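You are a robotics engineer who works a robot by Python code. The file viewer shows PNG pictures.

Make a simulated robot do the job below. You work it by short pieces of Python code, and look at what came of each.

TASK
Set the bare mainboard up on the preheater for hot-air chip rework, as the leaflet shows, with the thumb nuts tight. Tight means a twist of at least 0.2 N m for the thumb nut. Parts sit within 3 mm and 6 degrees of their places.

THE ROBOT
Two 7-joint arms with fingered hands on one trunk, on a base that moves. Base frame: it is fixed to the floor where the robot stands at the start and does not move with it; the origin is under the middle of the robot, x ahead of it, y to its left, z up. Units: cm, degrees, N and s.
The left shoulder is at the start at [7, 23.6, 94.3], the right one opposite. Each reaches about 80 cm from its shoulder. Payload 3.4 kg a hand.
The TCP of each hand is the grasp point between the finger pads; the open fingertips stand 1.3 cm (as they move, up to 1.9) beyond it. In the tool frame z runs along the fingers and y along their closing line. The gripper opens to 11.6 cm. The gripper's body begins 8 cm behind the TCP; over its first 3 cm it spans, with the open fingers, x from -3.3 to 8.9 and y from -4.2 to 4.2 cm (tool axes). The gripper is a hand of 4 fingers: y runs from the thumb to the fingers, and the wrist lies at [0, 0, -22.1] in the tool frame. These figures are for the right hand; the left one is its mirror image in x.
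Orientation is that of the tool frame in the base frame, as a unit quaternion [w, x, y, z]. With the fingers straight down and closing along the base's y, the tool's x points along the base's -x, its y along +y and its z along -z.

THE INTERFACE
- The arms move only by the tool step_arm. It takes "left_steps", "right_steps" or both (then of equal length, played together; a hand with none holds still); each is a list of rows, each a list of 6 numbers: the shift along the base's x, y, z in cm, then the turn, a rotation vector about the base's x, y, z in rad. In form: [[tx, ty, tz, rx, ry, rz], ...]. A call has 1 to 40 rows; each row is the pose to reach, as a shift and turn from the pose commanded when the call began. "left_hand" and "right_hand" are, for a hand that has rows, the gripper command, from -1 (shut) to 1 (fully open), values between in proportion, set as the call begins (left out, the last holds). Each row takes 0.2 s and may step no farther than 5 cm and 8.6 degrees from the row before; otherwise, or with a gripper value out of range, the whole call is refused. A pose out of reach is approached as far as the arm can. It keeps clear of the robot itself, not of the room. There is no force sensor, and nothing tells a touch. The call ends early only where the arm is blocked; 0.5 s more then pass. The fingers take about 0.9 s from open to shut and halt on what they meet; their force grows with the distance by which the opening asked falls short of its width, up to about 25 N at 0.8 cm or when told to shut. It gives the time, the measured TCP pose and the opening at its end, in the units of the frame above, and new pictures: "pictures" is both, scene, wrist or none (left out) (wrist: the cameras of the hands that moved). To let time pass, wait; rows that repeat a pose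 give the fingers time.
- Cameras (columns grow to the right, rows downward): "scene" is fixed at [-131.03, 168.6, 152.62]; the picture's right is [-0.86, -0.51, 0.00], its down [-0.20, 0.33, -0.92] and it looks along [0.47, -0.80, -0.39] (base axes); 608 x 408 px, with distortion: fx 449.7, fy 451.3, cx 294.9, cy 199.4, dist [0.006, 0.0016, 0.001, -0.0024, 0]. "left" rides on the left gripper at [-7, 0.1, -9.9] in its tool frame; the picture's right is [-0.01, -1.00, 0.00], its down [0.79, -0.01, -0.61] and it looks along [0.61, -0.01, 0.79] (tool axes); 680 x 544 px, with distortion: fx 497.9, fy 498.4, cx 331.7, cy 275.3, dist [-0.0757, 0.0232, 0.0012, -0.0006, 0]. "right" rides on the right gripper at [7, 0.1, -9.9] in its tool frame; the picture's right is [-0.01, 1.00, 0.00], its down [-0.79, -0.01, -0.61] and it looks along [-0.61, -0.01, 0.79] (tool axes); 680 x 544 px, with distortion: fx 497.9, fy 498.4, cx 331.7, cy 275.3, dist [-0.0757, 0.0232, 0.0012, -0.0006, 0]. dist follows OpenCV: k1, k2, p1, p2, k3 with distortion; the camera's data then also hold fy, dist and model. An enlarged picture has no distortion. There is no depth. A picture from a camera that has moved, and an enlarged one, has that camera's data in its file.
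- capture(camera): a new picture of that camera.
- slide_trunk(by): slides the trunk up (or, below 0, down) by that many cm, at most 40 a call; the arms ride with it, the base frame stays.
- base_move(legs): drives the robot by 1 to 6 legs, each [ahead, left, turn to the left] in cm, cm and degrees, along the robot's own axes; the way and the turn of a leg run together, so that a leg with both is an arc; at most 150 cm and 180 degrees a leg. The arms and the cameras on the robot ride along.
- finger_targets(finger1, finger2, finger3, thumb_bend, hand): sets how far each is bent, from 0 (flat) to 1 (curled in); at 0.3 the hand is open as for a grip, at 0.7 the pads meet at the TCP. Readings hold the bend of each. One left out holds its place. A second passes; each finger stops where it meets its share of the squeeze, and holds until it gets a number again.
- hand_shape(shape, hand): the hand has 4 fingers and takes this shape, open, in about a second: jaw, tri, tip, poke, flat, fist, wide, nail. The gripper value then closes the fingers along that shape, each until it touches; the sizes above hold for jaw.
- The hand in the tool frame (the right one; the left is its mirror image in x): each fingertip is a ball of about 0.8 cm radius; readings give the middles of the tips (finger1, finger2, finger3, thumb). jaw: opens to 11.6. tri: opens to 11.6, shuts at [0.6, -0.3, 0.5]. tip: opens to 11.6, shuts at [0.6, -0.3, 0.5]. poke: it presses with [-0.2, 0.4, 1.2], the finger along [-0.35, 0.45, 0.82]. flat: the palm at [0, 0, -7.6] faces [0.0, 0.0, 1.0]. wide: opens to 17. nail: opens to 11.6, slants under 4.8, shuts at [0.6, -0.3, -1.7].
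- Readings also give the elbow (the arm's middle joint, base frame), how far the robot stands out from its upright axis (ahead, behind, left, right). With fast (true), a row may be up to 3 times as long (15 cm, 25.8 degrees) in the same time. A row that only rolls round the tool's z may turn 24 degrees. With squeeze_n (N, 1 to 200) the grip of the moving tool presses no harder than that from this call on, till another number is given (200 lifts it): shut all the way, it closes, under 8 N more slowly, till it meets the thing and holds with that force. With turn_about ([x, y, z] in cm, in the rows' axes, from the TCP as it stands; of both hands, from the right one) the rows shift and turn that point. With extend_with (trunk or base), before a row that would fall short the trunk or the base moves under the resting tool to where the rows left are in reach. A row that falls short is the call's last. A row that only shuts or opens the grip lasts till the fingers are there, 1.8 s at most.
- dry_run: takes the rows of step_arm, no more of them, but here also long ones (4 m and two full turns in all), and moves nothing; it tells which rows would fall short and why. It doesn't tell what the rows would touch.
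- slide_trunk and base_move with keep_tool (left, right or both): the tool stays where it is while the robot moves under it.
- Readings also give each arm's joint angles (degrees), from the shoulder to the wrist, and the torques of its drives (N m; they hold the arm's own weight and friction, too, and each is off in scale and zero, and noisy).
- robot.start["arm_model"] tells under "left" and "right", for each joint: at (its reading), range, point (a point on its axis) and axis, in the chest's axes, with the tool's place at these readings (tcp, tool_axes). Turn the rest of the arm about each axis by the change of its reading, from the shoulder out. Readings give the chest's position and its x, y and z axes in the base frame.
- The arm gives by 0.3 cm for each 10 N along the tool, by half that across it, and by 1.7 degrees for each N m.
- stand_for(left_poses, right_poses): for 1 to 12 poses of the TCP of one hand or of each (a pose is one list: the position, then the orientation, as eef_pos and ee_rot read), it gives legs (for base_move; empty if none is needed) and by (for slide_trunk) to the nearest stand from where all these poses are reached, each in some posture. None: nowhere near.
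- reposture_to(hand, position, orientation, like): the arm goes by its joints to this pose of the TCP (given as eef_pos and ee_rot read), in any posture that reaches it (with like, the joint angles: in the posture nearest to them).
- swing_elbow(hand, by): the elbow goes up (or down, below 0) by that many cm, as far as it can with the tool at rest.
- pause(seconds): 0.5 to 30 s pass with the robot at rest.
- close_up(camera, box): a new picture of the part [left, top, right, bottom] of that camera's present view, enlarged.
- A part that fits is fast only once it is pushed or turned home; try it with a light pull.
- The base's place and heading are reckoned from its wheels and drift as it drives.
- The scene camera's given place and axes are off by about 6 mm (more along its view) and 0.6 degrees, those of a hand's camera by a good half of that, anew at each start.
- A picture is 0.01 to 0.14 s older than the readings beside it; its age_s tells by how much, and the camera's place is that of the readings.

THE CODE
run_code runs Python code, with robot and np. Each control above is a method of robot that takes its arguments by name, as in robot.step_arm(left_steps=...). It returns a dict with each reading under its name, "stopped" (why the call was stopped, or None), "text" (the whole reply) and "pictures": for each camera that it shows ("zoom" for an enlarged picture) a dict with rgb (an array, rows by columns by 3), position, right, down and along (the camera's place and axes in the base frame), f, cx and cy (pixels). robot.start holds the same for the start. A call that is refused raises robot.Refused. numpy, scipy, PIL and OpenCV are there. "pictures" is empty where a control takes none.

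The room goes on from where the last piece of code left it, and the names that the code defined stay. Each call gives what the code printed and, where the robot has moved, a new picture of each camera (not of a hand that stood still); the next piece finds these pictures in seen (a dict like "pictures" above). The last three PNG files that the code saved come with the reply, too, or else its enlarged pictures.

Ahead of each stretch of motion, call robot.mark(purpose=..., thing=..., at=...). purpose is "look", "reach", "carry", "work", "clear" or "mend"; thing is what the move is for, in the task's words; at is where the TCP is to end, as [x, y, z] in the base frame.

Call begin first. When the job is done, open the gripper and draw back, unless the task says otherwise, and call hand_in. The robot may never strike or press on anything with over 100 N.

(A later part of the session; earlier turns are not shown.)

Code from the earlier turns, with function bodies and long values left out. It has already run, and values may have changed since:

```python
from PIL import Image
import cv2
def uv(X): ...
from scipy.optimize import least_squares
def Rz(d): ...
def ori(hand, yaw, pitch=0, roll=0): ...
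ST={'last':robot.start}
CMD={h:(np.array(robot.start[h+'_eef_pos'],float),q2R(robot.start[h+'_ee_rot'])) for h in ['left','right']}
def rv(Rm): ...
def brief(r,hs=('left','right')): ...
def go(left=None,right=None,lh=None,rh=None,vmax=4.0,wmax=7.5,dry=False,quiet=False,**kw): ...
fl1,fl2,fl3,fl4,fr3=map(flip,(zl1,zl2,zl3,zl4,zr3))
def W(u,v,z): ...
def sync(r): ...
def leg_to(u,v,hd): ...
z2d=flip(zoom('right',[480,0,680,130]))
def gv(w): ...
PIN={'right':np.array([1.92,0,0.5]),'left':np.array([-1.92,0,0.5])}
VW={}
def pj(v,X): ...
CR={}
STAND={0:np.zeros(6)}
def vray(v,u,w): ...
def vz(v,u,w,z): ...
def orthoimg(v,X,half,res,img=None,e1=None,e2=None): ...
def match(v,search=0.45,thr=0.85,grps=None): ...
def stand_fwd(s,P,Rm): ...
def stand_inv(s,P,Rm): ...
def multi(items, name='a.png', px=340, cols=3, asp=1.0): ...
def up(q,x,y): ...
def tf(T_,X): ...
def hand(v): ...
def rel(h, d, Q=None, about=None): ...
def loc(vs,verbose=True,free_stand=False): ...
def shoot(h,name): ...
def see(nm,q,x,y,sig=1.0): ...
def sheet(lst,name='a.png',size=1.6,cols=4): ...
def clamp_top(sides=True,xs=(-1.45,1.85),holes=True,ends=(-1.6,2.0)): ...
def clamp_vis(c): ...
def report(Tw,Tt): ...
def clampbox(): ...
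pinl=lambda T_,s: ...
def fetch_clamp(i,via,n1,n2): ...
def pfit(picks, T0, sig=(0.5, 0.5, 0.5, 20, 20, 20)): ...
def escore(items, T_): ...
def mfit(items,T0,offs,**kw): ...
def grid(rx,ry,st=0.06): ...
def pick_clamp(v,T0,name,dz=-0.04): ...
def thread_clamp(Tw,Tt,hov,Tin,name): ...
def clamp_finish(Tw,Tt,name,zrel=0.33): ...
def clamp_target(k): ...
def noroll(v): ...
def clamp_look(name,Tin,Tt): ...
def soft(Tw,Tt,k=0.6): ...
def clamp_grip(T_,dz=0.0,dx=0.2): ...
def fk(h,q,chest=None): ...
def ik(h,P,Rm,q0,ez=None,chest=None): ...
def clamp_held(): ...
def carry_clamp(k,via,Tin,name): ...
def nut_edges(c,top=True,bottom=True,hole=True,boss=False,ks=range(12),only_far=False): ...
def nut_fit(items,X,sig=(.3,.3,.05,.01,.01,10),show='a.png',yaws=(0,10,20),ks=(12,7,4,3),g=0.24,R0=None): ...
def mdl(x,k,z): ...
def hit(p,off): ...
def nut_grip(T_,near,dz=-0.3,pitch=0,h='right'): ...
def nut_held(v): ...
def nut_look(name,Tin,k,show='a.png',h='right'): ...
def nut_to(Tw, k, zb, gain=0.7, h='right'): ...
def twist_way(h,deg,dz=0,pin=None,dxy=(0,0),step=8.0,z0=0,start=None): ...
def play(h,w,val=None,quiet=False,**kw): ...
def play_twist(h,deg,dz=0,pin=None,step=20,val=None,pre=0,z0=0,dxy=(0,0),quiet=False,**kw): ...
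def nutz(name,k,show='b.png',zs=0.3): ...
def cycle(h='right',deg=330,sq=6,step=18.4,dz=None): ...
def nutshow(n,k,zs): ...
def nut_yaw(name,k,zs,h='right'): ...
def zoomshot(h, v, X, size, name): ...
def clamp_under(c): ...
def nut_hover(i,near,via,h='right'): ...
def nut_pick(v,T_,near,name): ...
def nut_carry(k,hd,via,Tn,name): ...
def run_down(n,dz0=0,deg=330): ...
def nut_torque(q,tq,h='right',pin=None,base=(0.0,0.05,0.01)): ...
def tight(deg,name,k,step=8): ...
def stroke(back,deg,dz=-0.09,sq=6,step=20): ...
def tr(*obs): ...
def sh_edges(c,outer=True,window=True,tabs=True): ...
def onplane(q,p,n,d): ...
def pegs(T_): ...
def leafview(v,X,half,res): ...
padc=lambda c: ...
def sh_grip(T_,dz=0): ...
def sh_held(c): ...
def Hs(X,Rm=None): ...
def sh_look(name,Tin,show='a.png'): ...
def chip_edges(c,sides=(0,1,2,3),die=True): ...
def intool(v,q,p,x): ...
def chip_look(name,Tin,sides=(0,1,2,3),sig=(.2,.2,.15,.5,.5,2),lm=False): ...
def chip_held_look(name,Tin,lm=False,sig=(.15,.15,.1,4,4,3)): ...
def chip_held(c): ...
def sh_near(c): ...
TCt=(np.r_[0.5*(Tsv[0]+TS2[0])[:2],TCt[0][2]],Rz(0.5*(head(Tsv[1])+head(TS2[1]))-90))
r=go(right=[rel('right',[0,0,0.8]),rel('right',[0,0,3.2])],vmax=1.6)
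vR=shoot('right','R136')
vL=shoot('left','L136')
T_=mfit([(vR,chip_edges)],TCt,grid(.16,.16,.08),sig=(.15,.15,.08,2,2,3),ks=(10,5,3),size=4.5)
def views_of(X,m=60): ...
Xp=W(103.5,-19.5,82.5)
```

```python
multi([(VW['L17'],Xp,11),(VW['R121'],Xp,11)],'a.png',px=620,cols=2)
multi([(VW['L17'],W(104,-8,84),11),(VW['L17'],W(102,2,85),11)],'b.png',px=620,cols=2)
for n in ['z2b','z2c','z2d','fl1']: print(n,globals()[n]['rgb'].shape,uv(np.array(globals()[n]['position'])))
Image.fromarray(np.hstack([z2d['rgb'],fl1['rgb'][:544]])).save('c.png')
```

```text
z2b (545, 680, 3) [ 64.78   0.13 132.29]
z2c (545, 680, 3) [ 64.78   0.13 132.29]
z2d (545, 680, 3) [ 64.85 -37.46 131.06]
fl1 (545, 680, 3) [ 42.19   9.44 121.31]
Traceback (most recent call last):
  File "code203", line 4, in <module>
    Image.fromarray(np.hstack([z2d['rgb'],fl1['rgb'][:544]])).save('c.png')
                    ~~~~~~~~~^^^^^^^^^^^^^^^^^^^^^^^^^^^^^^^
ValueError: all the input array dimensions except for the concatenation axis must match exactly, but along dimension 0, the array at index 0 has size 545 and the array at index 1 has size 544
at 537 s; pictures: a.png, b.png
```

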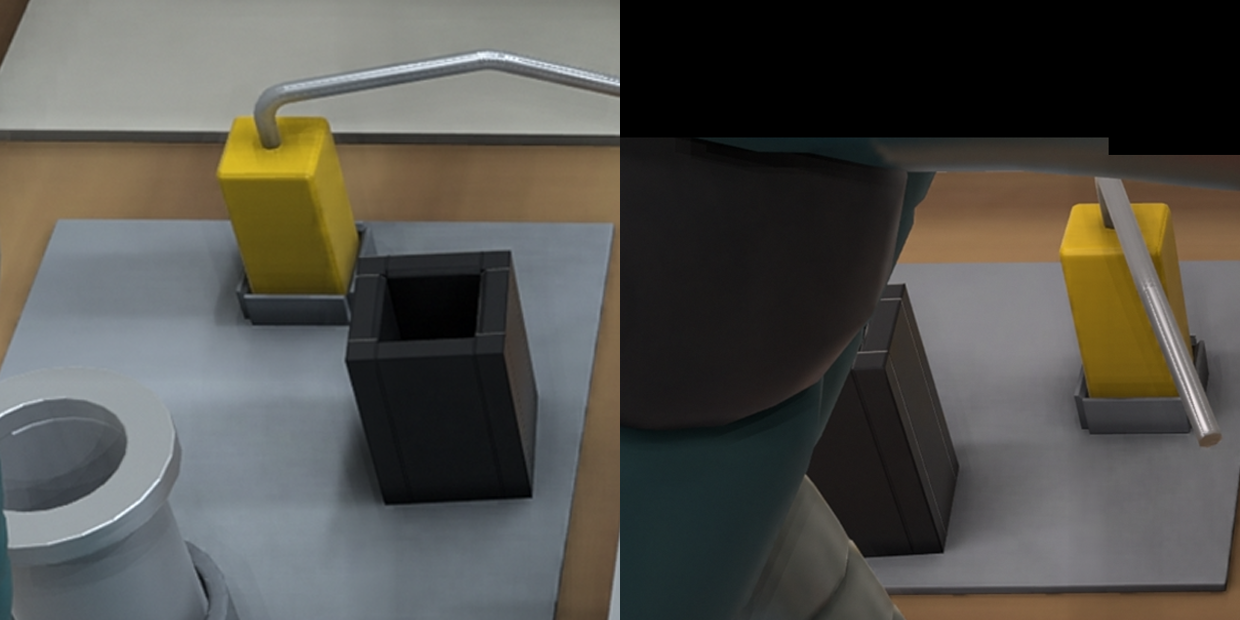

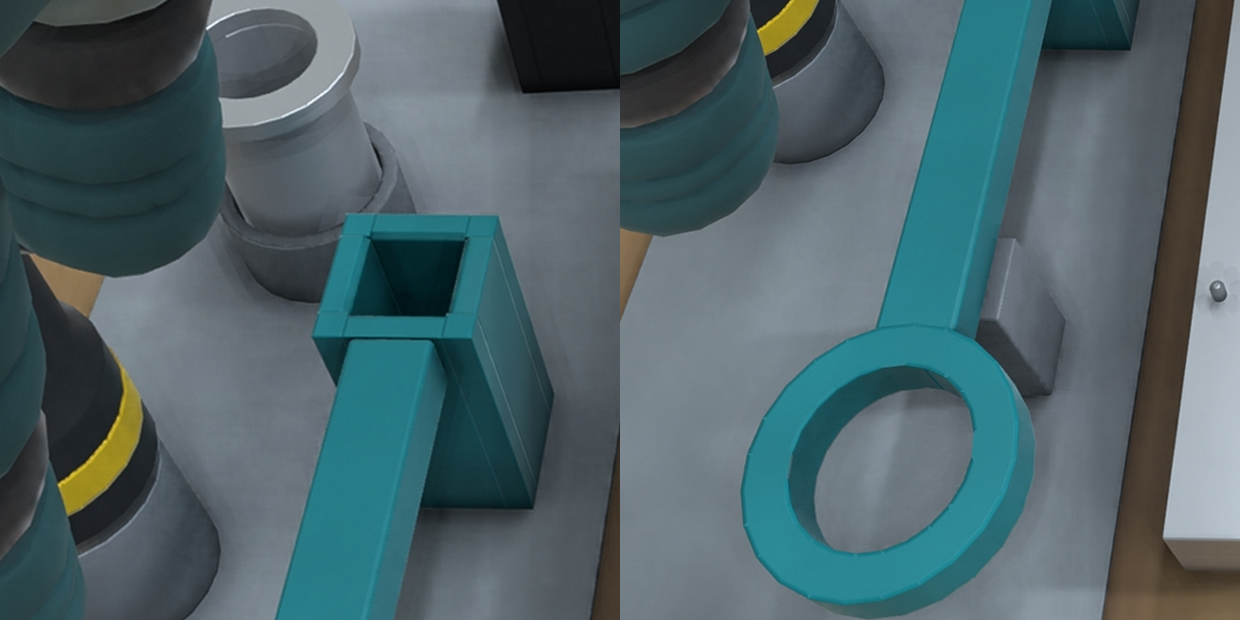

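```python
A=CR['a'];B=CR['b']
for nm,a,b in [('pr ++',(218,178),(1072,203)),('pr -+',(313,179),(1060,254)),('pr --',(330,117),(1160,254)),('pr +-',(235,117),(1170,203)),('sp --',(511,250),(886,364)),('sp +-',(357,256),(905,284)),('bend',(488,58),(1149,287))]: print(nm,tr((A,*a),(A,*b)))
def oz(q,p,z): return uv(vz(*up(q,*p),z)).round(2)
print('spacer bottom',oz(A,(532,497),80.1),oz(A,(385,504),80.1),oz(A,(944,553),80.1))
print('tray',oz(A,(252,323),80.1),oz(A,(1089,433),80.1),oz(A,(1190,433),80.1))
print('sleeve bottom',oz(B,(534,509),80.1),oz(B,(554,395),80.1))
for z in (85.1,85.6): print(z,'sleeve top',[oz(B,p,z).tolist() for p in [(313,336),(472,338),(499,215),(347,213),(353,314),(450,316),(467,238),(372,236)]])
multi([(VW['L17'],Xp+W(-3,-2,2),6),(VW['R110'],W(82,-2.4,84.6),4),(VW['R109'],W(82,-2.4,84.6),4),(VW['R108'],W(82,-2.4,84.6),4),(VW['L50'],W(84,-7.5,95),5),(VW['L17'],W(84,-7.5,95),5)],'c.png',px=400)
```

```text
pr ++ (array([105.36, -21.98,  83.44]), array([0., 0.]))
pr -+ (array([103.64, -21.98,  83.39]), array([0.01, 0.01]))
pr -- (array([103.6 , -23.73,  83.41]), array([0.04, 0.04]))
pr +- (array([105.37, -23.74,  83.43]), array([0.01, 0.01]))
sp -- (array([ 99.8 , -19.79,  83.59]), array([0., 0.]))
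sp +- (array([102.43, -19.6 ,  83.57]), array([0.05, 0.05]))
bend (array([100.52, -24.01,  84.45]), array([0.06, 0.06]))
spacer bottom [ 99.65 -17.21  80.1 ] [102.27 -17.05  80.1 ] [ 99.75 -19.77  80.1 ]
tray [105.51 -21.85  80.1 ] [103.39 -21.86  80.1 ] [103.32 -23.78  80.1 ]
sleeve bottom [100.49  -6.22  80.1 ] [100.46  -8.82  80.1 ]
85.1 sleeve top [[103.33, -6.61, 85.1], [100.65, -6.56, 85.1], [100.61, -9.25, 85.1], [103.31, -9.31, 85.1], [102.75, -7.07, 85.1], [101.1, -7.03, 85.1], [101.09, -8.73, 85.1], [102.76, -8.78, 85.1]]
85.6 sleeve top [[103.11, -6.25, 85.6], [100.48, -6.2, 85.6], [100.44, -8.83, 85.6], [103.09, -8.89, 85.6], [102.54, -6.7, 85.6], [100.92, -6.65, 85.6], [100.91, -8.32, 85.6], [102.55, -8.37, 85.6]]
at 537 s; pictures: c.png
```

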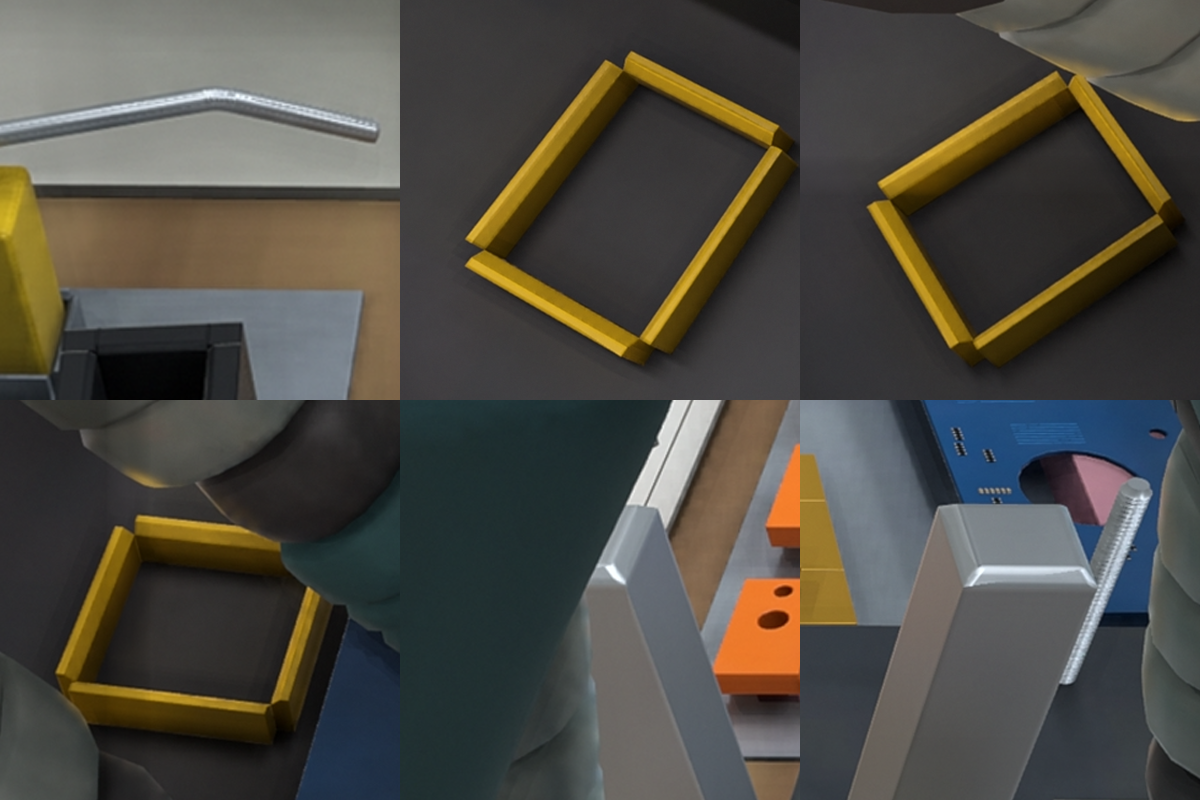

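```python
Cc=CR['c']
print('tip',tr((Cc,378,131),(A,1210,440)))
print('socket inner floor R110',[oz(Cc,p,84.46).tolist() for p in [(636,83),(500,258)]],'R108',[oz(Cc,p,84.46).tolist() for p in [(140,560)]])
for z in (84.96,85.06): print(z,'inner top corners R110',[oz(Cc,p,z).tolist() for p in [(624,69),(772,147),(641,338),(487,251)]],'R109',[oz(Cc,p,z).tolist() for p in [(1069,86),(1158,213),(974,341),(890,201)]],'R108',[oz(Cc,p,z).tolist() for p in [(135,535),(272,703),(73,682)]])
print('post L17',[oz(Cc,p,95.45).tolist() for p in [(962,586),(1096,587)]],[oz(Cc,p,95.6).tolist() for p in [(976,567),(1085,567),(1060,505),(946,505)]])
multi([(VW['R121'],W(97,-25,84),16),(VW['L17'],W(103,-26,86),26),(VW['R67'],W(84,-7.5,95),5),(VW['R55'],W(84,-7.5,95),5),(VW['L136'],W(84,-7.5,95),5),(VW['L136'],W(84,-5,86),9)],'a.png',px=420)
Image.fromarray(np.hstack([z2d['rgb'][:544],fl1['rgb'][:544]])).save('b.png')
```

```text
tip (array([ 98.22, -24.94,  83.19]), array([0.02, 0.02]))
socket inner floor R110 [[80.92, -2.95, 84.46], [82.81, -3.01, 84.46]] R108 [[82.79, -2.95, 84.46]]
84.96 inner top corners R110 [[80.9, -2.85, 84.96], [80.96, -0.95, 84.96], [82.82, -0.99, 84.96], [82.8, -2.85, 84.96]] R109 [[80.87, -2.84, 84.96], [80.92, -0.95, 84.96], [82.8, -0.97, 84.96], [82.77, -2.86, 84.96]] R108 [[82.72, -2.85, 84.96], [80.88, -0.96, 84.96], [82.79, -0.97, 84.96]]
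85.06 inner top corners R110 [[80.91, -2.78, 85.06], [80.97, -0.89, 85.06], [82.82, -0.94, 85.06], [82.8, -2.79, 85.06]] R109 [[80.87, -2.76, 85.06], [80.92, -0.89, 85.06], [82.79, -0.91, 85.06], [82.76, -2.78, 85.06]] R108 [[82.68, -2.77, 85.06], [80.84, -0.89, 85.06], [82.75, -0.9, 85.06]]
post L17 [[84.66, -7.18, 95.45], [83.03, -7.16, 95.45]] [[84.5, -7.35, 95.6], [83.17, -7.35, 95.6], [83.16, -8.6, 95.6], [84.6, -8.61, 95.6]]
at 537 s; pictures: a.png, b.png
```

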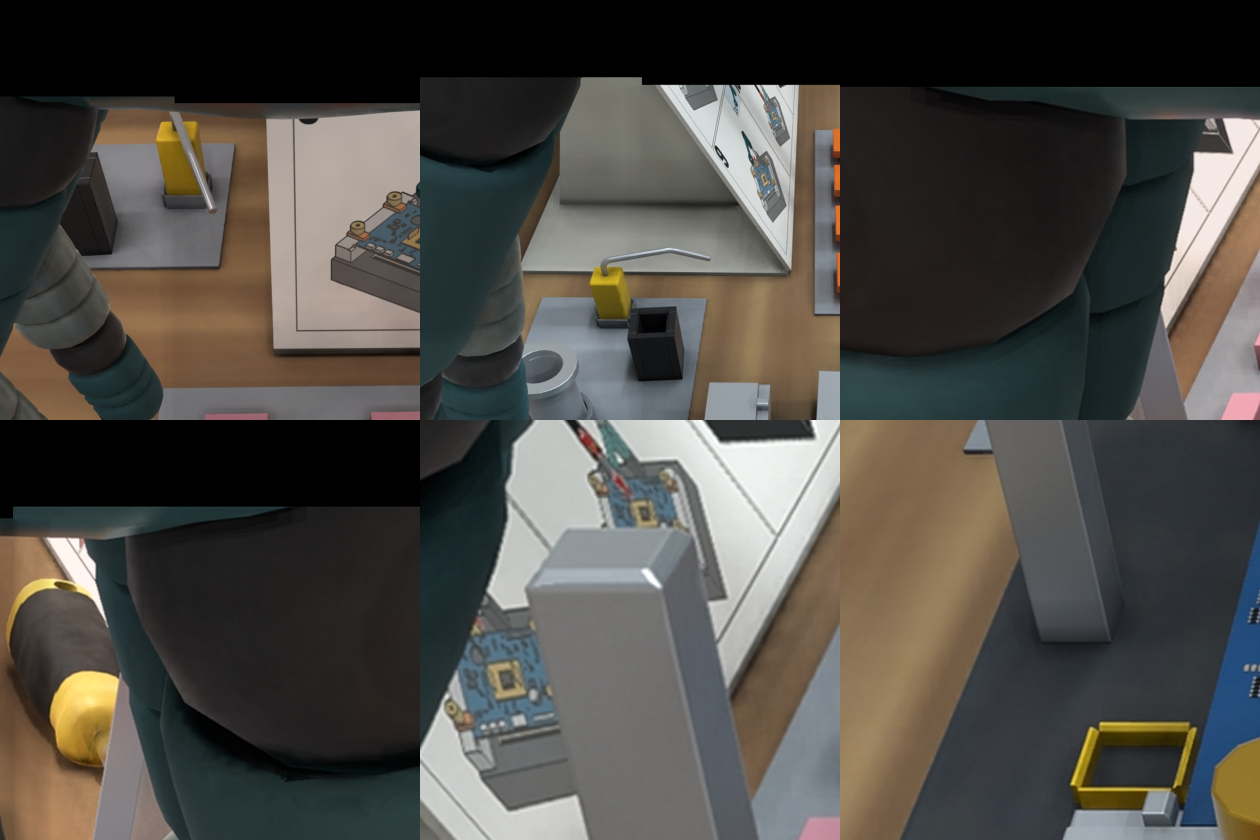

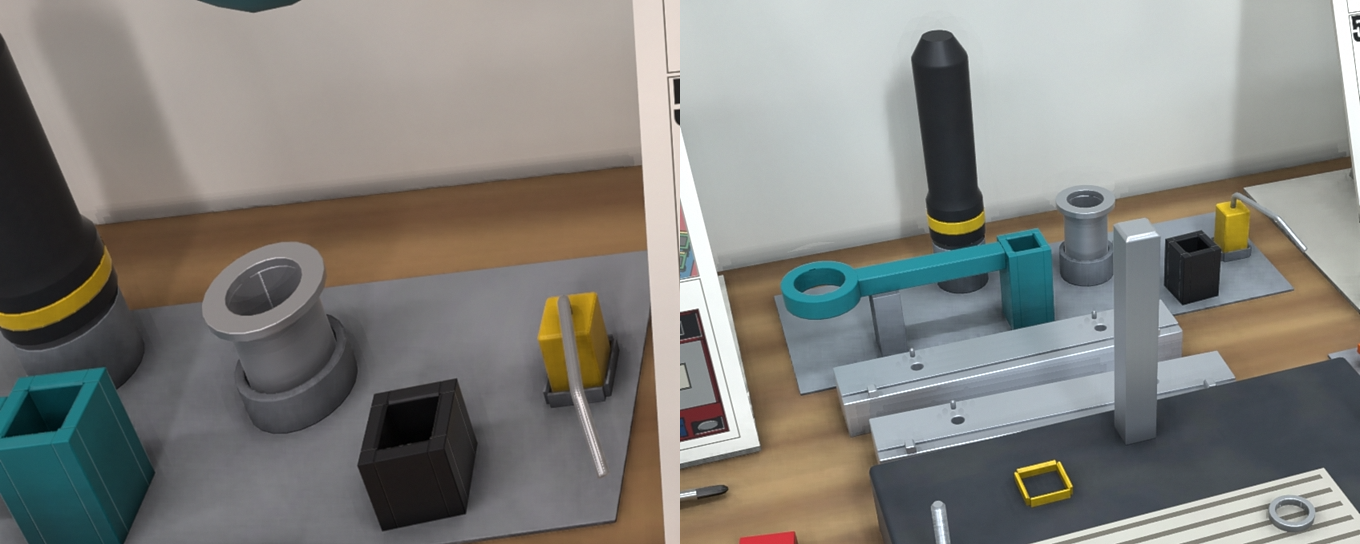

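```python
A2=CR['a']
print('post top',tr((Cc,976,567),(A2,541,567)),tr((Cc,1085,567),(A2,647,567)),tr((Cc,1060,505),(A2,680,529)),tr((Cc,946,505),(A2,569,529)))
print('post shoulder',tr((Cc,962,586),(A2,528,589)),tr((Cc,1096,587),(A2,662,590)))
print('post base',oz(A2,(1041,642),84.46),oz(A2,(1111,642),84.46),oz(A2,(1125,600),84.46))
print('leaflet corner',tr((A2,273,349),(A2,788,270)),'base plate',oz(A2,(527,272),80.2))
v,u_,w_=up(A2,661,86);o,d=vray(v,u_,w_);t=(-27.6-uv(o)[1])/uv(d)[1];print('edge up',uv(o+d*t))
# nozzle and wand from the two early front views
def ez(z,p,zz): 
    o=np.array(z['position'],float);d=np.array(z['along'])+np.array(z['right'])*(p[0]-z['cx'])/z['f']+np.array(z['down'])*(p[1]-z['cy'])/z['f'];return o,d/np.linalg.norm(d)
print(fl1['rgb'].shape,{k:v for k,v in fl1.items() if k!='rgb'})
multi([(VW['L17'],W(106,-12,84),8),(VW['R125'],W(106,-12,83),9),(VW['R103'],W(105,-2,84),10),(VW['L21'],W(105,-3,84),12),(VW['R10'],W(105,-2,92),14),(VW['R9'],W(105,-2,92),14)],'c.png',px=420)
```

```text
post top (array([84.68, -6.93, 95.94]), array([0.02, 0.02])) (array([83.42, -6.85, 95.97]), array([0., 0.])) (array([83.35, -8.2 , 95.89]), array([0.01, 0.01])) (array([84.71, -8.3 , 95.85]), array([0.03, 0.03]))
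post shoulder (array([84.83, -6.78, 95.76]), array([0., 0.])) (array([83.26, -6.72, 95.77]), array([0.01, 0.01]))
post base [84.87 -6.75 84.46] [83.28 -6.73 84.46] [83.25 -8.41 84.46]
leaflet corner (array([ 93.22, -27.3 ,  80.38]), array([0.09, 0.09])) base plate [111.6  -27.51  80.2 ]
edge up [100.16 -27.6   92.6 ]
(545, 680, 3) {'position': array([ 37.21,  22.02, 121.31]), 'right': array([-0.04, -1.  ,  0.  ]), 'down': array([-0.65,  0.03, -0.76]), 'along': array([ 0.76, -0.04, -0.65]), 'f': 1162.6, 'cx': 430.9, 'cy': 460.9, 'age_s': 0.037}
at 537 s; pictures: c.png
```

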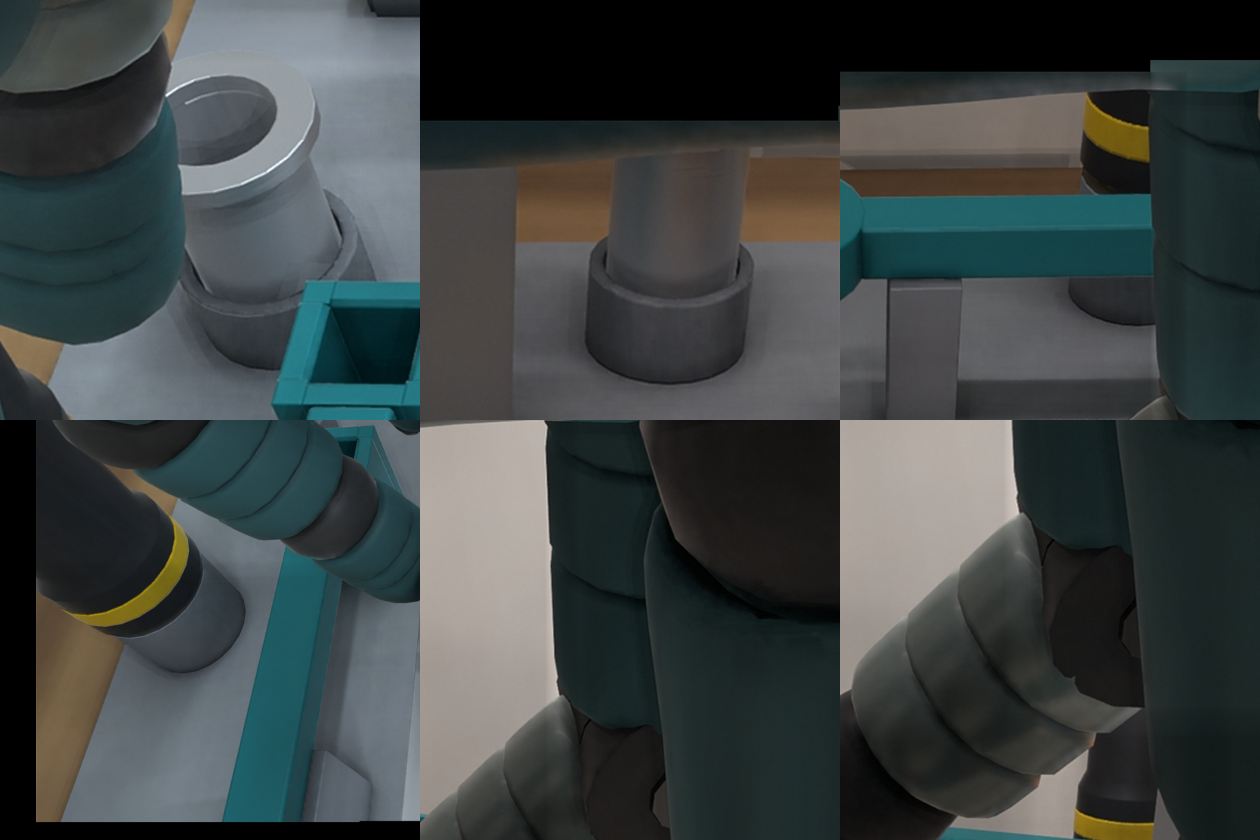

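```python
Cc=CR['c']
def circfit(pts,z):
    P=np.array([uv(vz(*up(*p),z))[:2] for p in pts]);s=least_squares(lambda x:np.linalg.norm(P-x[:2],axis=1)-x[2],np.r_[P.mean(0),1.5]);return s.x.round(2),np.abs(s.fun).max().round(2)
print('nozzle holder',circfit([(Cc,586,345),(Cc,610,372),(Cc,665,383),(Cc,720,372),(Cc,744,343),(Cc,215,345),(Cc,250,367)],80.1))
print('wand holder',circfit([(Cc,244,612),(Cc,232,648),(Cc,205,668),(Cc,170,672),(Cc,148,660),(Cc,1072,298),(Cc,1100,318),(Cc,1140,324)],80.1))
fl=[(Cc,230,52),(Cc,280,56),(Cc,308,78),(Cc,316,110),(Cc,297,150),(Cc,255,182),(Cc,200,193)]
hl=[(Cc,235,75),(Cc,268,88),(Cc,277,112),(Cc,258,142),(Cc,220,162),(Cc,190,165),(Cc,180,88)]
for z in (85.6,86.1,86.6): print(z,'flange',circfit(fl,z),'hole',circfit(hl,z))
def plane_pt(o,d,C):
    n=C-o;n[2]=0;n/=np.linalg.norm(n);return uv(o+d*((C-o)@n)/(d@n)).round(2)
```

```text
nozzle holder (array([105.84, -12.97,   1.76]), np.float64(0.06))
wand holder (array([107.96,  -4.92,   1.74]), np.float64(0.15))
85.6 flange (array([105.58, -12.79,   1.87]), np.float64(0.05)) hole (array([105.64, -12.82,   1.17]), np.float64(0.02))
86.1 flange (array([105.31, -12.28,   1.83]), np.float64(0.05)) hole (array([105.36, -12.31,   1.15]), np.float64(0.02))
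86.6 flange (array([105.03, -11.78,   1.79]), np.float64(0.04)) hole (array([105.09, -11.81,   1.12]), np.float64(0.02))
at 537 s; pictures: none, as the robot has not moved
```

```python
print('wand holder',circfit([(Cc,244,612),(Cc,232,648),(Cc,205,668),(Cc,170,672),(B,219,550),(B,213,580),(B,190,608),(B,870,125),(B,830,155),(B,790,163),(Cc,1100,318),(Cc,1140,324)],80.1))
print('post check',plane_pt(*ez(fl1,(457,226),0),W(84.05,-7.54,0)),plane_pt(*ez(fl1,(456,434),0),W(84.05,-7.54,0)))
Cw=W(107.9,-4.9,0)
for nm,p in [('top',(256,35)),('shoulder L',(232,57)),('shoulder R',(287,55)),('grip end L',(249,188)),('R',(299,186)),('flare L',(246,203)),('flare R',(304,200)),('yellow L',(248,219)),('black end L',(251,236)),('base',(283,279))]: print(nm,plane_pt(*ez(fl1,p,0),Cw))
print('nozzle',plane_pt(*ez(fl1,(405,199),0),W(105.84,-12.97,0)))
print('ring',circfit([(B,742,490),(B,790,385),(B,915,325),(B,1000,360),(B,1019,440),(B,965,550),(B,860,602),(B,770,578)],85.6),circfit([(B,791,480),(B,830,400),(B,915,366),(B,974,425),(B,940,515),(B,860,553)],85.6),'beam',oz(B,(879,327),85.6),oz(B,(951,329),85.6),oz(B,(349,341),85.6),oz(B,(433,341),85.6))
multi([(VW['R113'],W(82.5,11.5,81),6),(VW['R115'],W(82.5,11.5,81),6),(VW['L25'],W(82.5,11.5,81),6),(VW['L136'],W(82.5,11.5,81),6)],'a.png',px=400,cols=4)
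```

```text
wand holder (array([107.88,  -4.89,   1.68]), np.float64(0.13))
post check [84.04 -7.57 95.86] [83.97 -7.73 84.08]
top [107.97  -4.59  96.11]
shoulder L [108.29  -3.13  94.9 ]
shoulder R [107.61  -6.23  94.85]
grip end L [108.25  -3.29  86.54]
R [107.59  -6.34  86.46]
flare L [108.31  -3.01  85.52]
flare R [107.53  -6.58  85.47]
yellow L [108.31  -3.02  84.39]
black end L [108.29  -3.09  83.15]
base [107.91  -4.85  79.77]
nozzle [105.89 -12.81  85.22]
ring (array([101.98,   4.66,   2.19]), np.float64(0.05)) (array([101.96,   4.66,   1.45]), np.float64(0.02)) beam [102.57   2.53  85.6 ] [101.32   2.57  85.6 ] [102.49  -6.14  85.6 ] [101.11  -6.14  85.6 ]
at 537 s; pictures: a.png
```

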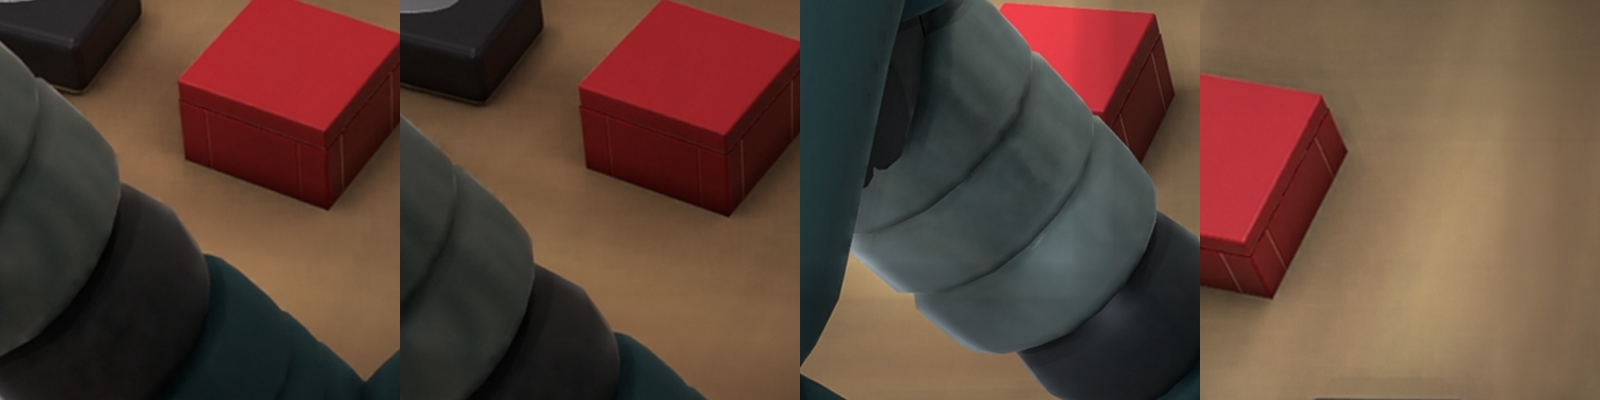

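```python
def toolplane(vcam,vh,axis,val,half=9,res=0.03,zc=-4.5):
    H_=hand(vh);c=np.zeros(3);c[axis]=val;c[2]=zc;e1=H_[1][:,1-axis];e2=H_[1][:,2]
    im,_,_,n=orthoimg(vcam,tf(H_,c)[0],half,res,img=vcam['rgb'],e1=e1,e2=e2);im=np.clip(im*1.6,0,255).astype(np.uint8)
    for k in range(-8,9):
        x=int(round(n+k/res));im[::6,x]=(255,255,0) if k%2==0 else (120,120,0)
        if k%2==0: cv2.putText(im,str(k),(x+2,12),0,0.35,(255,255,0))
    for k in range(-13,5):
        y=int(round(n+(k-zc)/res))
        if 0<=y<im.shape[0]:
            im[y,::6]=(255,255,0) if k%2==0 else (120,120,0)
            if k%2==0: cv2.putText(im,str(k),(2,y-2),0,0.35,(255,255,0))
    return im
print(VW['R80']['tips'],VW['R123']['tips'])
Image.fromarray(np.hstack([toolplane(VW['L80'],VW['R80'],0,1.9),toolplane(VW['L78'],VW['R78'],0,-1.9)])).save('a.png')
Image.fromarray(np.hstack([toolplane(VW['L88'],VW['R88'],1,4.6),toolplane(VW['L96'],VW['R96'],1,-4.6)])).save('b.png')
```

```text
[[ 1.83  1.92  0.41]
 [-1.98  0.53  0.3 ]
 [-1.92 -0.72  0.41]
 [ 1.88 -1.61  0.41]] [[ 1.93  3.56  0.44]
 [-1.92  0.58  0.38]
 [-1.95 -0.65  0.39]
 [ 1.84 -3.43  0.39]]
at 537 s; pictures: a.png, b.png
```

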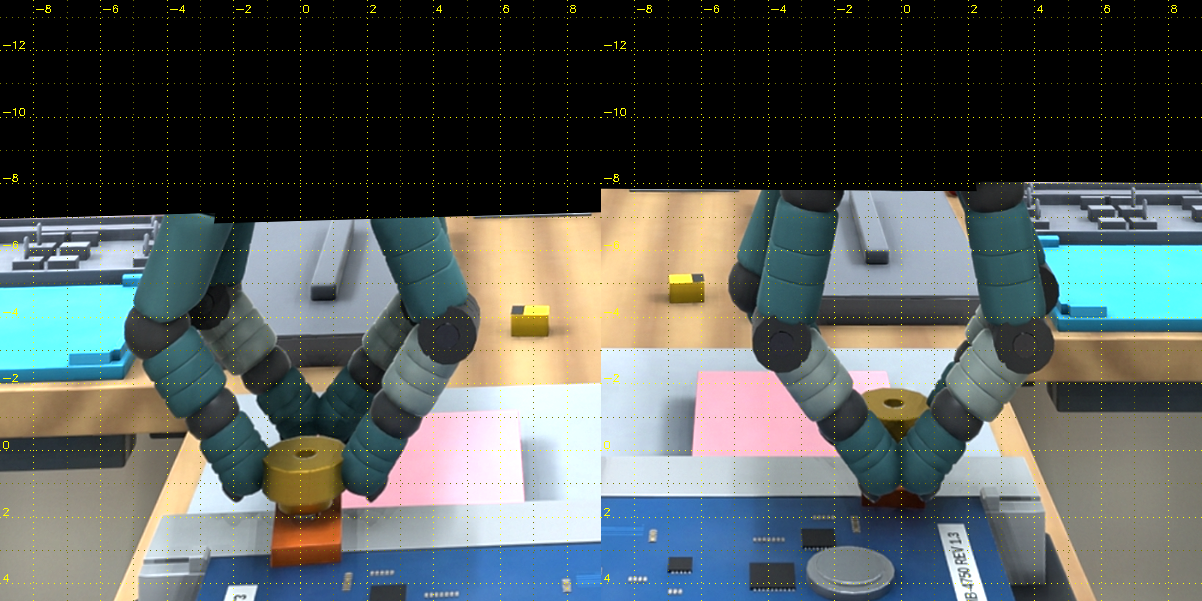

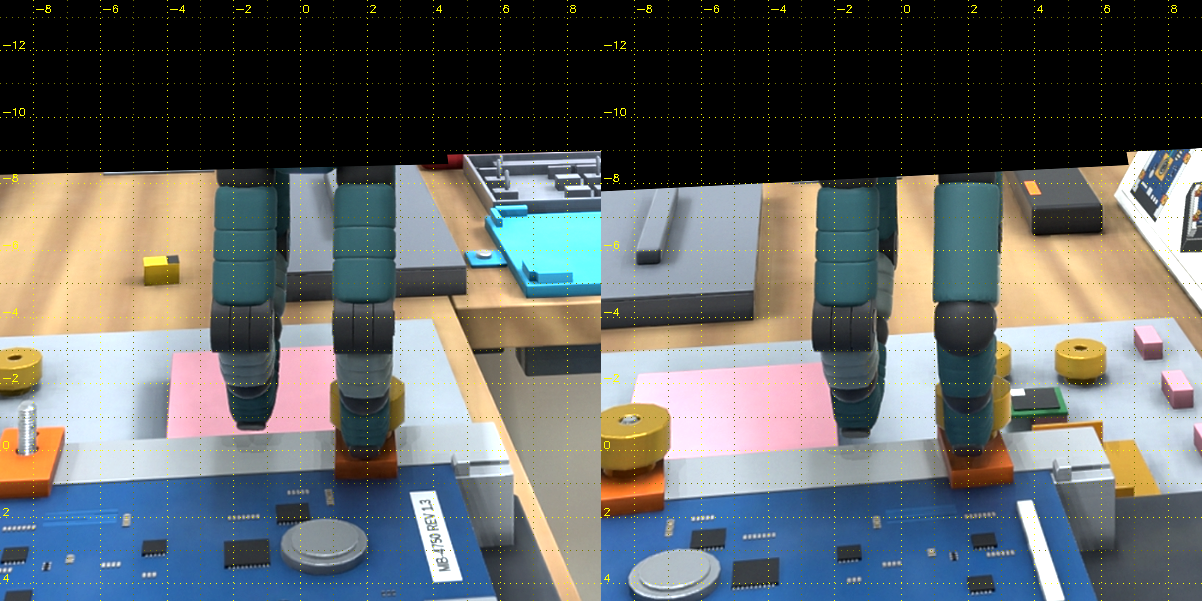

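```python
im=np.hstack([cv2.resize(VW[n]['rgb'][1000:1720,600:1500],(450,360)) for n in ['R117','R106','R97']])
Image.fromarray(np.clip(im*2.0,0,255).astype(np.uint8)).save('a.png')
z=robot.close_up(camera='scene',box=[120,20,290,320])['pictures']['zoom'];Image.fromarray(z['rgb']).save('b.png');print(z['rgb'].shape)
print(uv(np.r_[ST['last']['robot x, y, heading'][:2],0]),STAND[2],uv(stand_fwd(2,np.array(ST['last']['chest position']),np.eye(3))[0]))
```

```text
(410, 608, 3)
[ 37.8  -12.17   0.  ] [-0.03 -0.04 -0.01  0.    0.    0.  ] [ 38.08 -12.36 119.21]
at 537 s; pictures: a.png, b.png
```

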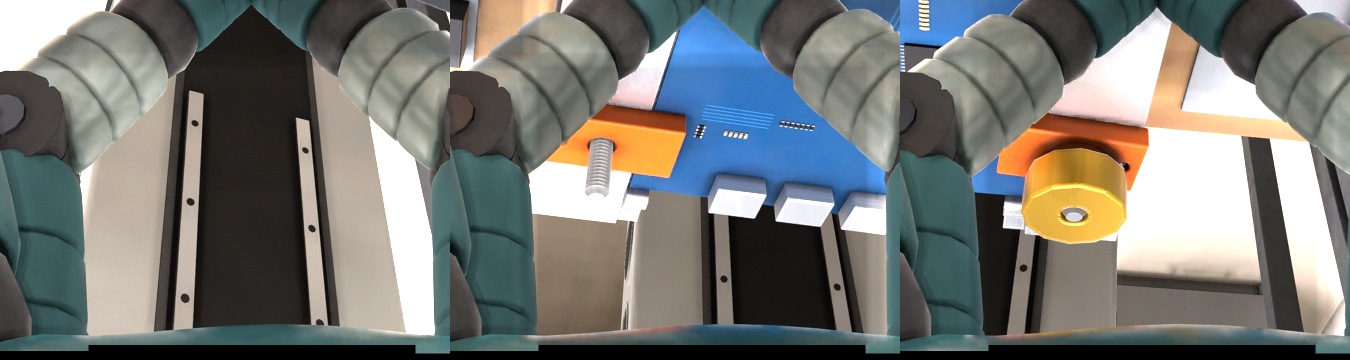

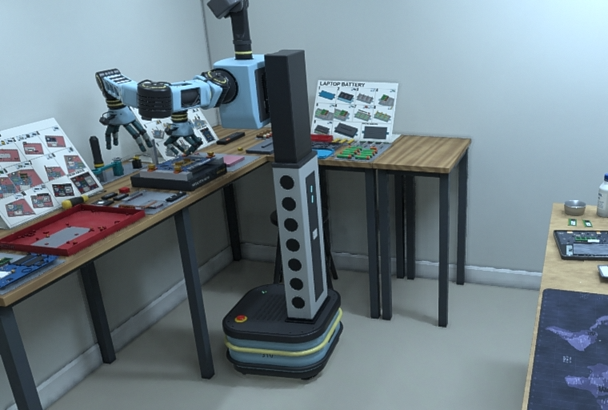

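```python
def lims(h): return np.array(robot.start['arm_model'][h]['range'])
def ik_best(h,P,Rm,chest=None,q0=None):
    L=lims(h);best=None
    seeds=[q0] if q0 is not None else ([np.array([70,30,-88,70,78,-90,j]) for j in (-100,0,100)] if h=='right' else [np.array([110,60,-110,90,-78,80,j]) for j in (-100,30,130)])
    for s0 in seeds:
        def f(q):
            p,R_,pts=fk(h,q,chest);m=np.minimum(q-L[:,0],L[:,1]-q);return np.r_[p-P,np.degrees(rv(R_@Rm.T))*0.5,np.maximum(0,25-m)*0.01,(q-s0)*0.001]
        s=least_squares(f,np.clip(s0,L[:,0]+1,L[:,1]-1),bounds=(L[:,0],L[:,1]));e=np.linalg.norm(s.fun[:6]);m=np.minimum(s.x-L[:,0],L[:,1]-s.x).min()
        if best is None or (e>0.1,-m)<(best[1]>0.1,-best[2]): best=(s.x,e,m)
    return best
print(lims('left').tolist())
def hp(h,X,hd,pitch=0,roll=0,pin=None):
    Rg=ori(h,17+hd,pitch,roll);return (W(*X)-Rg@(PIN[h] if pin is None else np.array(pin)),Rg)
poses={'probe pick':('right',hp('right',(104.7,-22.86,82.7),0,0,-6)),'probe put':('right',hp('right',(82.1,-1.93,87.1),0,0,-6)),
'spacer pick':('right',hp('right',(101,-18.4,83.1),-87)),'spacer top':('right',hp('right',(84,-7.5,99.5),-90)),'spacer put':('right',hp('right',(84,-7.5,88.2),-90)),
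'arm pick':('left',hp('left',(101.9,1.9,85.1),-90)),'arm top':('left',hp('left',(74.5,-7.4,101.5),0)),'arm put':('left',hp('left',(74.5,-7.4,93),0)),
'nozzle pick':('right',hp('right',(105.84,-13,85),20,20)),'nozzle put':('right',hp('right',(71.8,-7.3,95),20,20)),
'wand pick':('right',hp('right',(107.9,-4.9,93.8),30,30)),'wand put':('right',hp('right',(71.8,-7.3,108),30,30)),
'cap pick':('left',hp('left',(83.5,10.5,81.2),-90)),'cap put':('left',hp('left',(84,-7.5,97),-90)),'left watch':('left',CMD['left'])}
print(uv(poses['probe pick'][1][1]@np.array([0,0,-22.1])))
for zc in (119,112):
    chest=(W(51.3,-19.5,zc),Rz(19))
    for n,(h,T_) in poses.items():
        q,e,m=ik_best(h,*T_,chest);print(zc,n,q.round(),'err %.2f margin %.0f'%(e,m))
```

```text
[[-66.0, 170.0], [-23.0, 147.0], [-147.0, 147.0], [2.0, 144.0], [-164.0, 164.0], [-115.0, 115.0], [-172.0, 172.0]]
[ 0.04  2.31 21.98]
119 probe pick [ 74.   3. -91.  49.  75. -83. -40.] err 0.00 margin 26
119 probe put [ 74. -22. -94.  67.  76. -92.   2.] err 0.01 margin 1
119 spacer pick [ 73.  12. -90.  72.  75. -82.  60.] err 0.00 margin 33
119 spacer top [ 95.   0. -89.  98.  96. -90. 100.] err 0.00 margin 23
119 spacer put [ 74.   0. -91.  96.  74. -91.  98.] err 0.00 margin 23
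119 arm pick [  92.   37. -113.   87.  -87.   68.   47.] err 0.00 margin 34
119 arm top [  82.   44.  -71.  144.  -81.  103. -172.] err 0.65 margin 0
119 arm put [ 109.   41. -115.  144.  -90.   72. -172.] err 0.95 margin 0
119 nozzle pick [ 76.   2. -94.  65.  64. -67. -39.] err 0.00 margin 25
119 nozzle put [ 93. -13. -95. 118.  72. -92.  24.] err 0.00 margin 10
119 wand pick [ 84.  -7. -90.  59.  64. -64. -47.] err 0.00 margin 16
119 wand put [135.  -5. -84. 123.  98. -73.  15.] err 0.00 margin 18
119 cap pick [  86.   75. -118.  129. -112.   66.   56.] err 0.00 margin 15
119 cap put [ 107.   40. -105.  130.  -82.   79.   85.] err 0.00 margin 14
119 left watch [ 86. 131. -79. 141. -74.  92.  10.] err 0.01 margin 3
112 probe pick [ 82.   6. -90.  56.  80. -90. -37.] err 0.00 margin 25
112 probe put [ 89. -21. -94.  71.  91. -92.   4.] err 0.01 margin 2
112 spacer pick [ 79.  14. -86.  77.  79. -89.  62.] err 0.00 margin 26
112 spacer top [109.   0. -88.  95. 109. -90.  97.] err 0.00 margin 23
112 spacer put [ 87.   0. -90.  98.  87. -90. 100.] err 0.00 margin 23
112 arm pick [  99.   40. -110.   91.  -83.   76.   47.] err 0.00 margin 37
112 arm top [ 156.   42. -120.  140.  -43.   72.  165.] err 0.01 margin 4
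112 arm put [  74.   42.  -67.  144.  -86.  107. -172.] err 0.89 margin 0
112 nozzle pick [ 83.   4. -89.  70.  68. -74. -40.] err 0.00 margin 27
112 nozzle put [113. -11. -88. 117.  90. -85.  22.] err 0.00 margin 12
112 wand pick [ 93.  -7. -90.  60.  74. -68. -48.] err 0.00 margin 16
112 wand put [140.  -1. -78. 116. 109. -78.   5.] err 0.00 margin 22
112 cap pick [  99.   81. -118.  135. -102.   76.   54.] err 0.00 margin 9
112 cap put [113.  41. -96. 128. -71.  87.  83.] err 0.00 margin 16
112 left watch [ 76. 131. -57. 137. -59.  97.  10.] err 0.01 margin 7
at 537 s; pictures: none, as the robot has not moved
```

```python
def foot_clear(u_,v_,hd):
    Q=Rz(-hd)[:2,:2];o=[]
    for p in [(62,7.5),(66,7.5),(62,12),(64,-49)]:
        x=Q@(np.array(p)-[u_,v_]);d=np.array([max(x[0]-(24.4-6),-(26.3-6)-x[0],0),max(abs(x[1])-(22.6-6),0)]);o.append(np.linalg.norm(d)-6)
    return round(min(o[:3]),1),round(o[3],1)
key=['probe pick','probe put','arm pick','arm top','arm put','nozzle put','wand pick','wand put','cap pick','cap put']
Q0={}
for st_ in [(48,-21,12),(47,-22,18),(49,-23,18),(46,-22,24),(48,-24,24)]:
    chest=(W(st_[0]+.3,st_[1],119),Rz(18+st_[2]));o=[]
    for n in key:
        h,T_=poses[n];q,e,m=ik_best(h,*T_,chest);j=int(np.argmin(np.minimum(q-lims(h)[:,0],lims(h)[:,1]-q)))+1;o.append('%s %s(j%d)'%(n,'%.0f'%m if e<0.1 else 'X',j))
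    print(st_,foot_clear(*st_),o)
```

```text
(48, -21, 12) (np.float64(2.5), np.float64(8.1)) ['probe pick 33(j6)', 'probe put 13(j2)', 'arm pick 37(j2)', 'arm top 12(j4)', 'arm put 6(j3)', 'nozzle put 19(j2)', 'wand pick 29(j2)', 'wand put 20(j4)', 'cap pick 32(j4)', 'cap put 30(j4)']
(47, -22, 18) (np.float64(2.4), np.float64(8.3)) ['probe pick 33(j6)', 'probe put 19(j2)', 'arm pick 22(j2)', 'arm top 19(j4)', 'arm put 14(j7)', 'nozzle put 23(j4)', 'wand pick 37(j2)', 'wand put 19(j4)', 'cap pick 34(j3)', 'cap put 38(j4)']
(49, -23, 18) (np.float64(3.0), np.float64(6.8)) ['probe pick 33(j6)', 'probe put 17(j2)', 'arm pick 29(j2)', 'arm top 14(j4)', 'arm put 13(j3)', 'nozzle put 19(j2)', 'wand pick 37(j2)', 'wand put 21(j4)', 'cap pick 34(j3)', 'cap put 32(j4)']
(46, -22, 24) (np.float64(3.1), np.float64(9.4)) ['probe pick 34(j6)', 'probe put 25(j6)', 'arm pick X(j2)', 'arm top 25(j7)', 'arm put 19(j7)', 'nozzle put 19(j4)', 'wand pick 48(j2)', 'wand put 16(j4)', 'cap pick 33(j3)', 'cap put 33(j2)']
(48, -24, 24) (np.float64(3.7), np.float64(6.7)) ['probe pick 33(j6)', 'probe put 24(j2)', 'arm pick X(j2)', 'arm top 21(j4)', 'arm put 17(j7)', 'nozzle put 24(j4)', 'wand pick 45(j2)', 'wand put 20(j4)', 'cap pick 34(j3)', 'cap put 38(j6)']
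at 537 s; pictures: none, as the robot has not moved
```

```python
for s in np.linspace(0,1,5): print(foot_clear(37.8+3.2*s,-12.2-10.3*s,3.8+6.2*s),foot_clear(41+6*s,-22.5,10+7*s),end=' | ')
robot.mark(purpose='reach',thing='thermocouple probe',at=stand_inv(2,W(106.6,-22.9,83.2),np.eye(3))[0].round(1).tolist())
r=go(right=[(W(72,-11,94),ori('right',-60,0)),(W(75.5,-16.5,99),ori('right',-25,0)),(W(80,-18.5,100),ori('right',4,0))],vmax=3.5,wmax=8.2)
r=robot.hand_shape(shape='jaw',hand='right');ST['last']=r
l1=leg_to(41,-22.5,28)
x0=ST['last']['robot x, y, heading'];ST['last']=dict(ST['last']);ST['last']['robot x, y, heading']=[*W(41,-22.5,0)[:2],28];l2=leg_to(47,-22.5,35);ST['last']['robot x, y, heading']=x0
print(l1,l2)
r=robot.base_move(legs=[l1,l2]);sync(r);print(r['stopped'],r['robot x, y, heading'],uv(np.r_[r['robot x, y, heading'][:2],0]));brief(r)
ST['stand']=3;STAND[3]=STAND[2].copy()
vL=shoot('left','L137');vR=shoot('right','R137')
print(match(vL,1.5,0.85));loc([vL],free_stand=True);print(match(vL,0.45,0.85));loc([vL],free_stand=True);print(STAND[3][:3],np.degrees(STAND[3][3:]))
```

```text
(np.float64(1.2), np.float64(16.5)) (np.float64(5.9), np.float64(7.5)) | (np.float64(1.8), np.float64(14.2)) (np.float64(5.1), np.float64(7.7)) | (np.float64(2.8), np.float64(11.9)) (np.float64(4.4), np.float64(7.8)) | (np.float64(4.3), np.float64(9.7)) (np.float64(3.7), np.float64(7.8)) | (np.float64(5.9), np.float64(7.5)) (np.float64(3.0), np.float64(7.7)) | t 539.7 stopped None
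right [ 81.8    6.94 100.12] err [-0.   -0.19  0.12] rot err [ 0.23 -0.11  0.01] w 3.04 q [81.2, 35.4, -74.8, 111.5, 86.7, -101.6, 2.6]
[1.935884769704282, -10.648287770416001, 6.199999999999999] [5.837849562653304, -1.4015436786982034, 7.0]
None [52.09, -7.27, 34.5] [ 47.29 -23.01   0.  ]
t 543.3 stopped None
left [ 64.14  38.77 100.95] err [0. 0. 0.] rot err [0. 0. 0.] w 11.54 q [123.1, 87.7, -115.9, 127.0, -78.3, 90.0, 35.8]
right [ 91.27   8.92 100.01] err [0. 0. 0.] rot err [0. 0. 0.] w 11.52 q [81.3, 35.1, -74.9, 111.3, 86.8, -101.8, 2.7]
36
L137 n 36 med 0.17 out 2 d_est [-0.    0.    0.03] [ 0.05 -0.02 -0.  ] d_cmd [ 0.05 -0.02 -0.04] [ 0.06 -0.04 -0.  ]
34
L137 n 34 med 0.16 out 0 d_est [-0.    0.    0.03] [ 0.05 -0.02 -0.  ] d_cmd [ 0.05 -0.02 -0.04] [ 0.06 -0.04 -0.  ]
[-0.17  0.03  0.06] [ 0.04 -0.   -0.17]
at 543 s; pictures: scene, right, left, 2232_zoom.png, 2233_zoom.png, 2234_zoom.png
```

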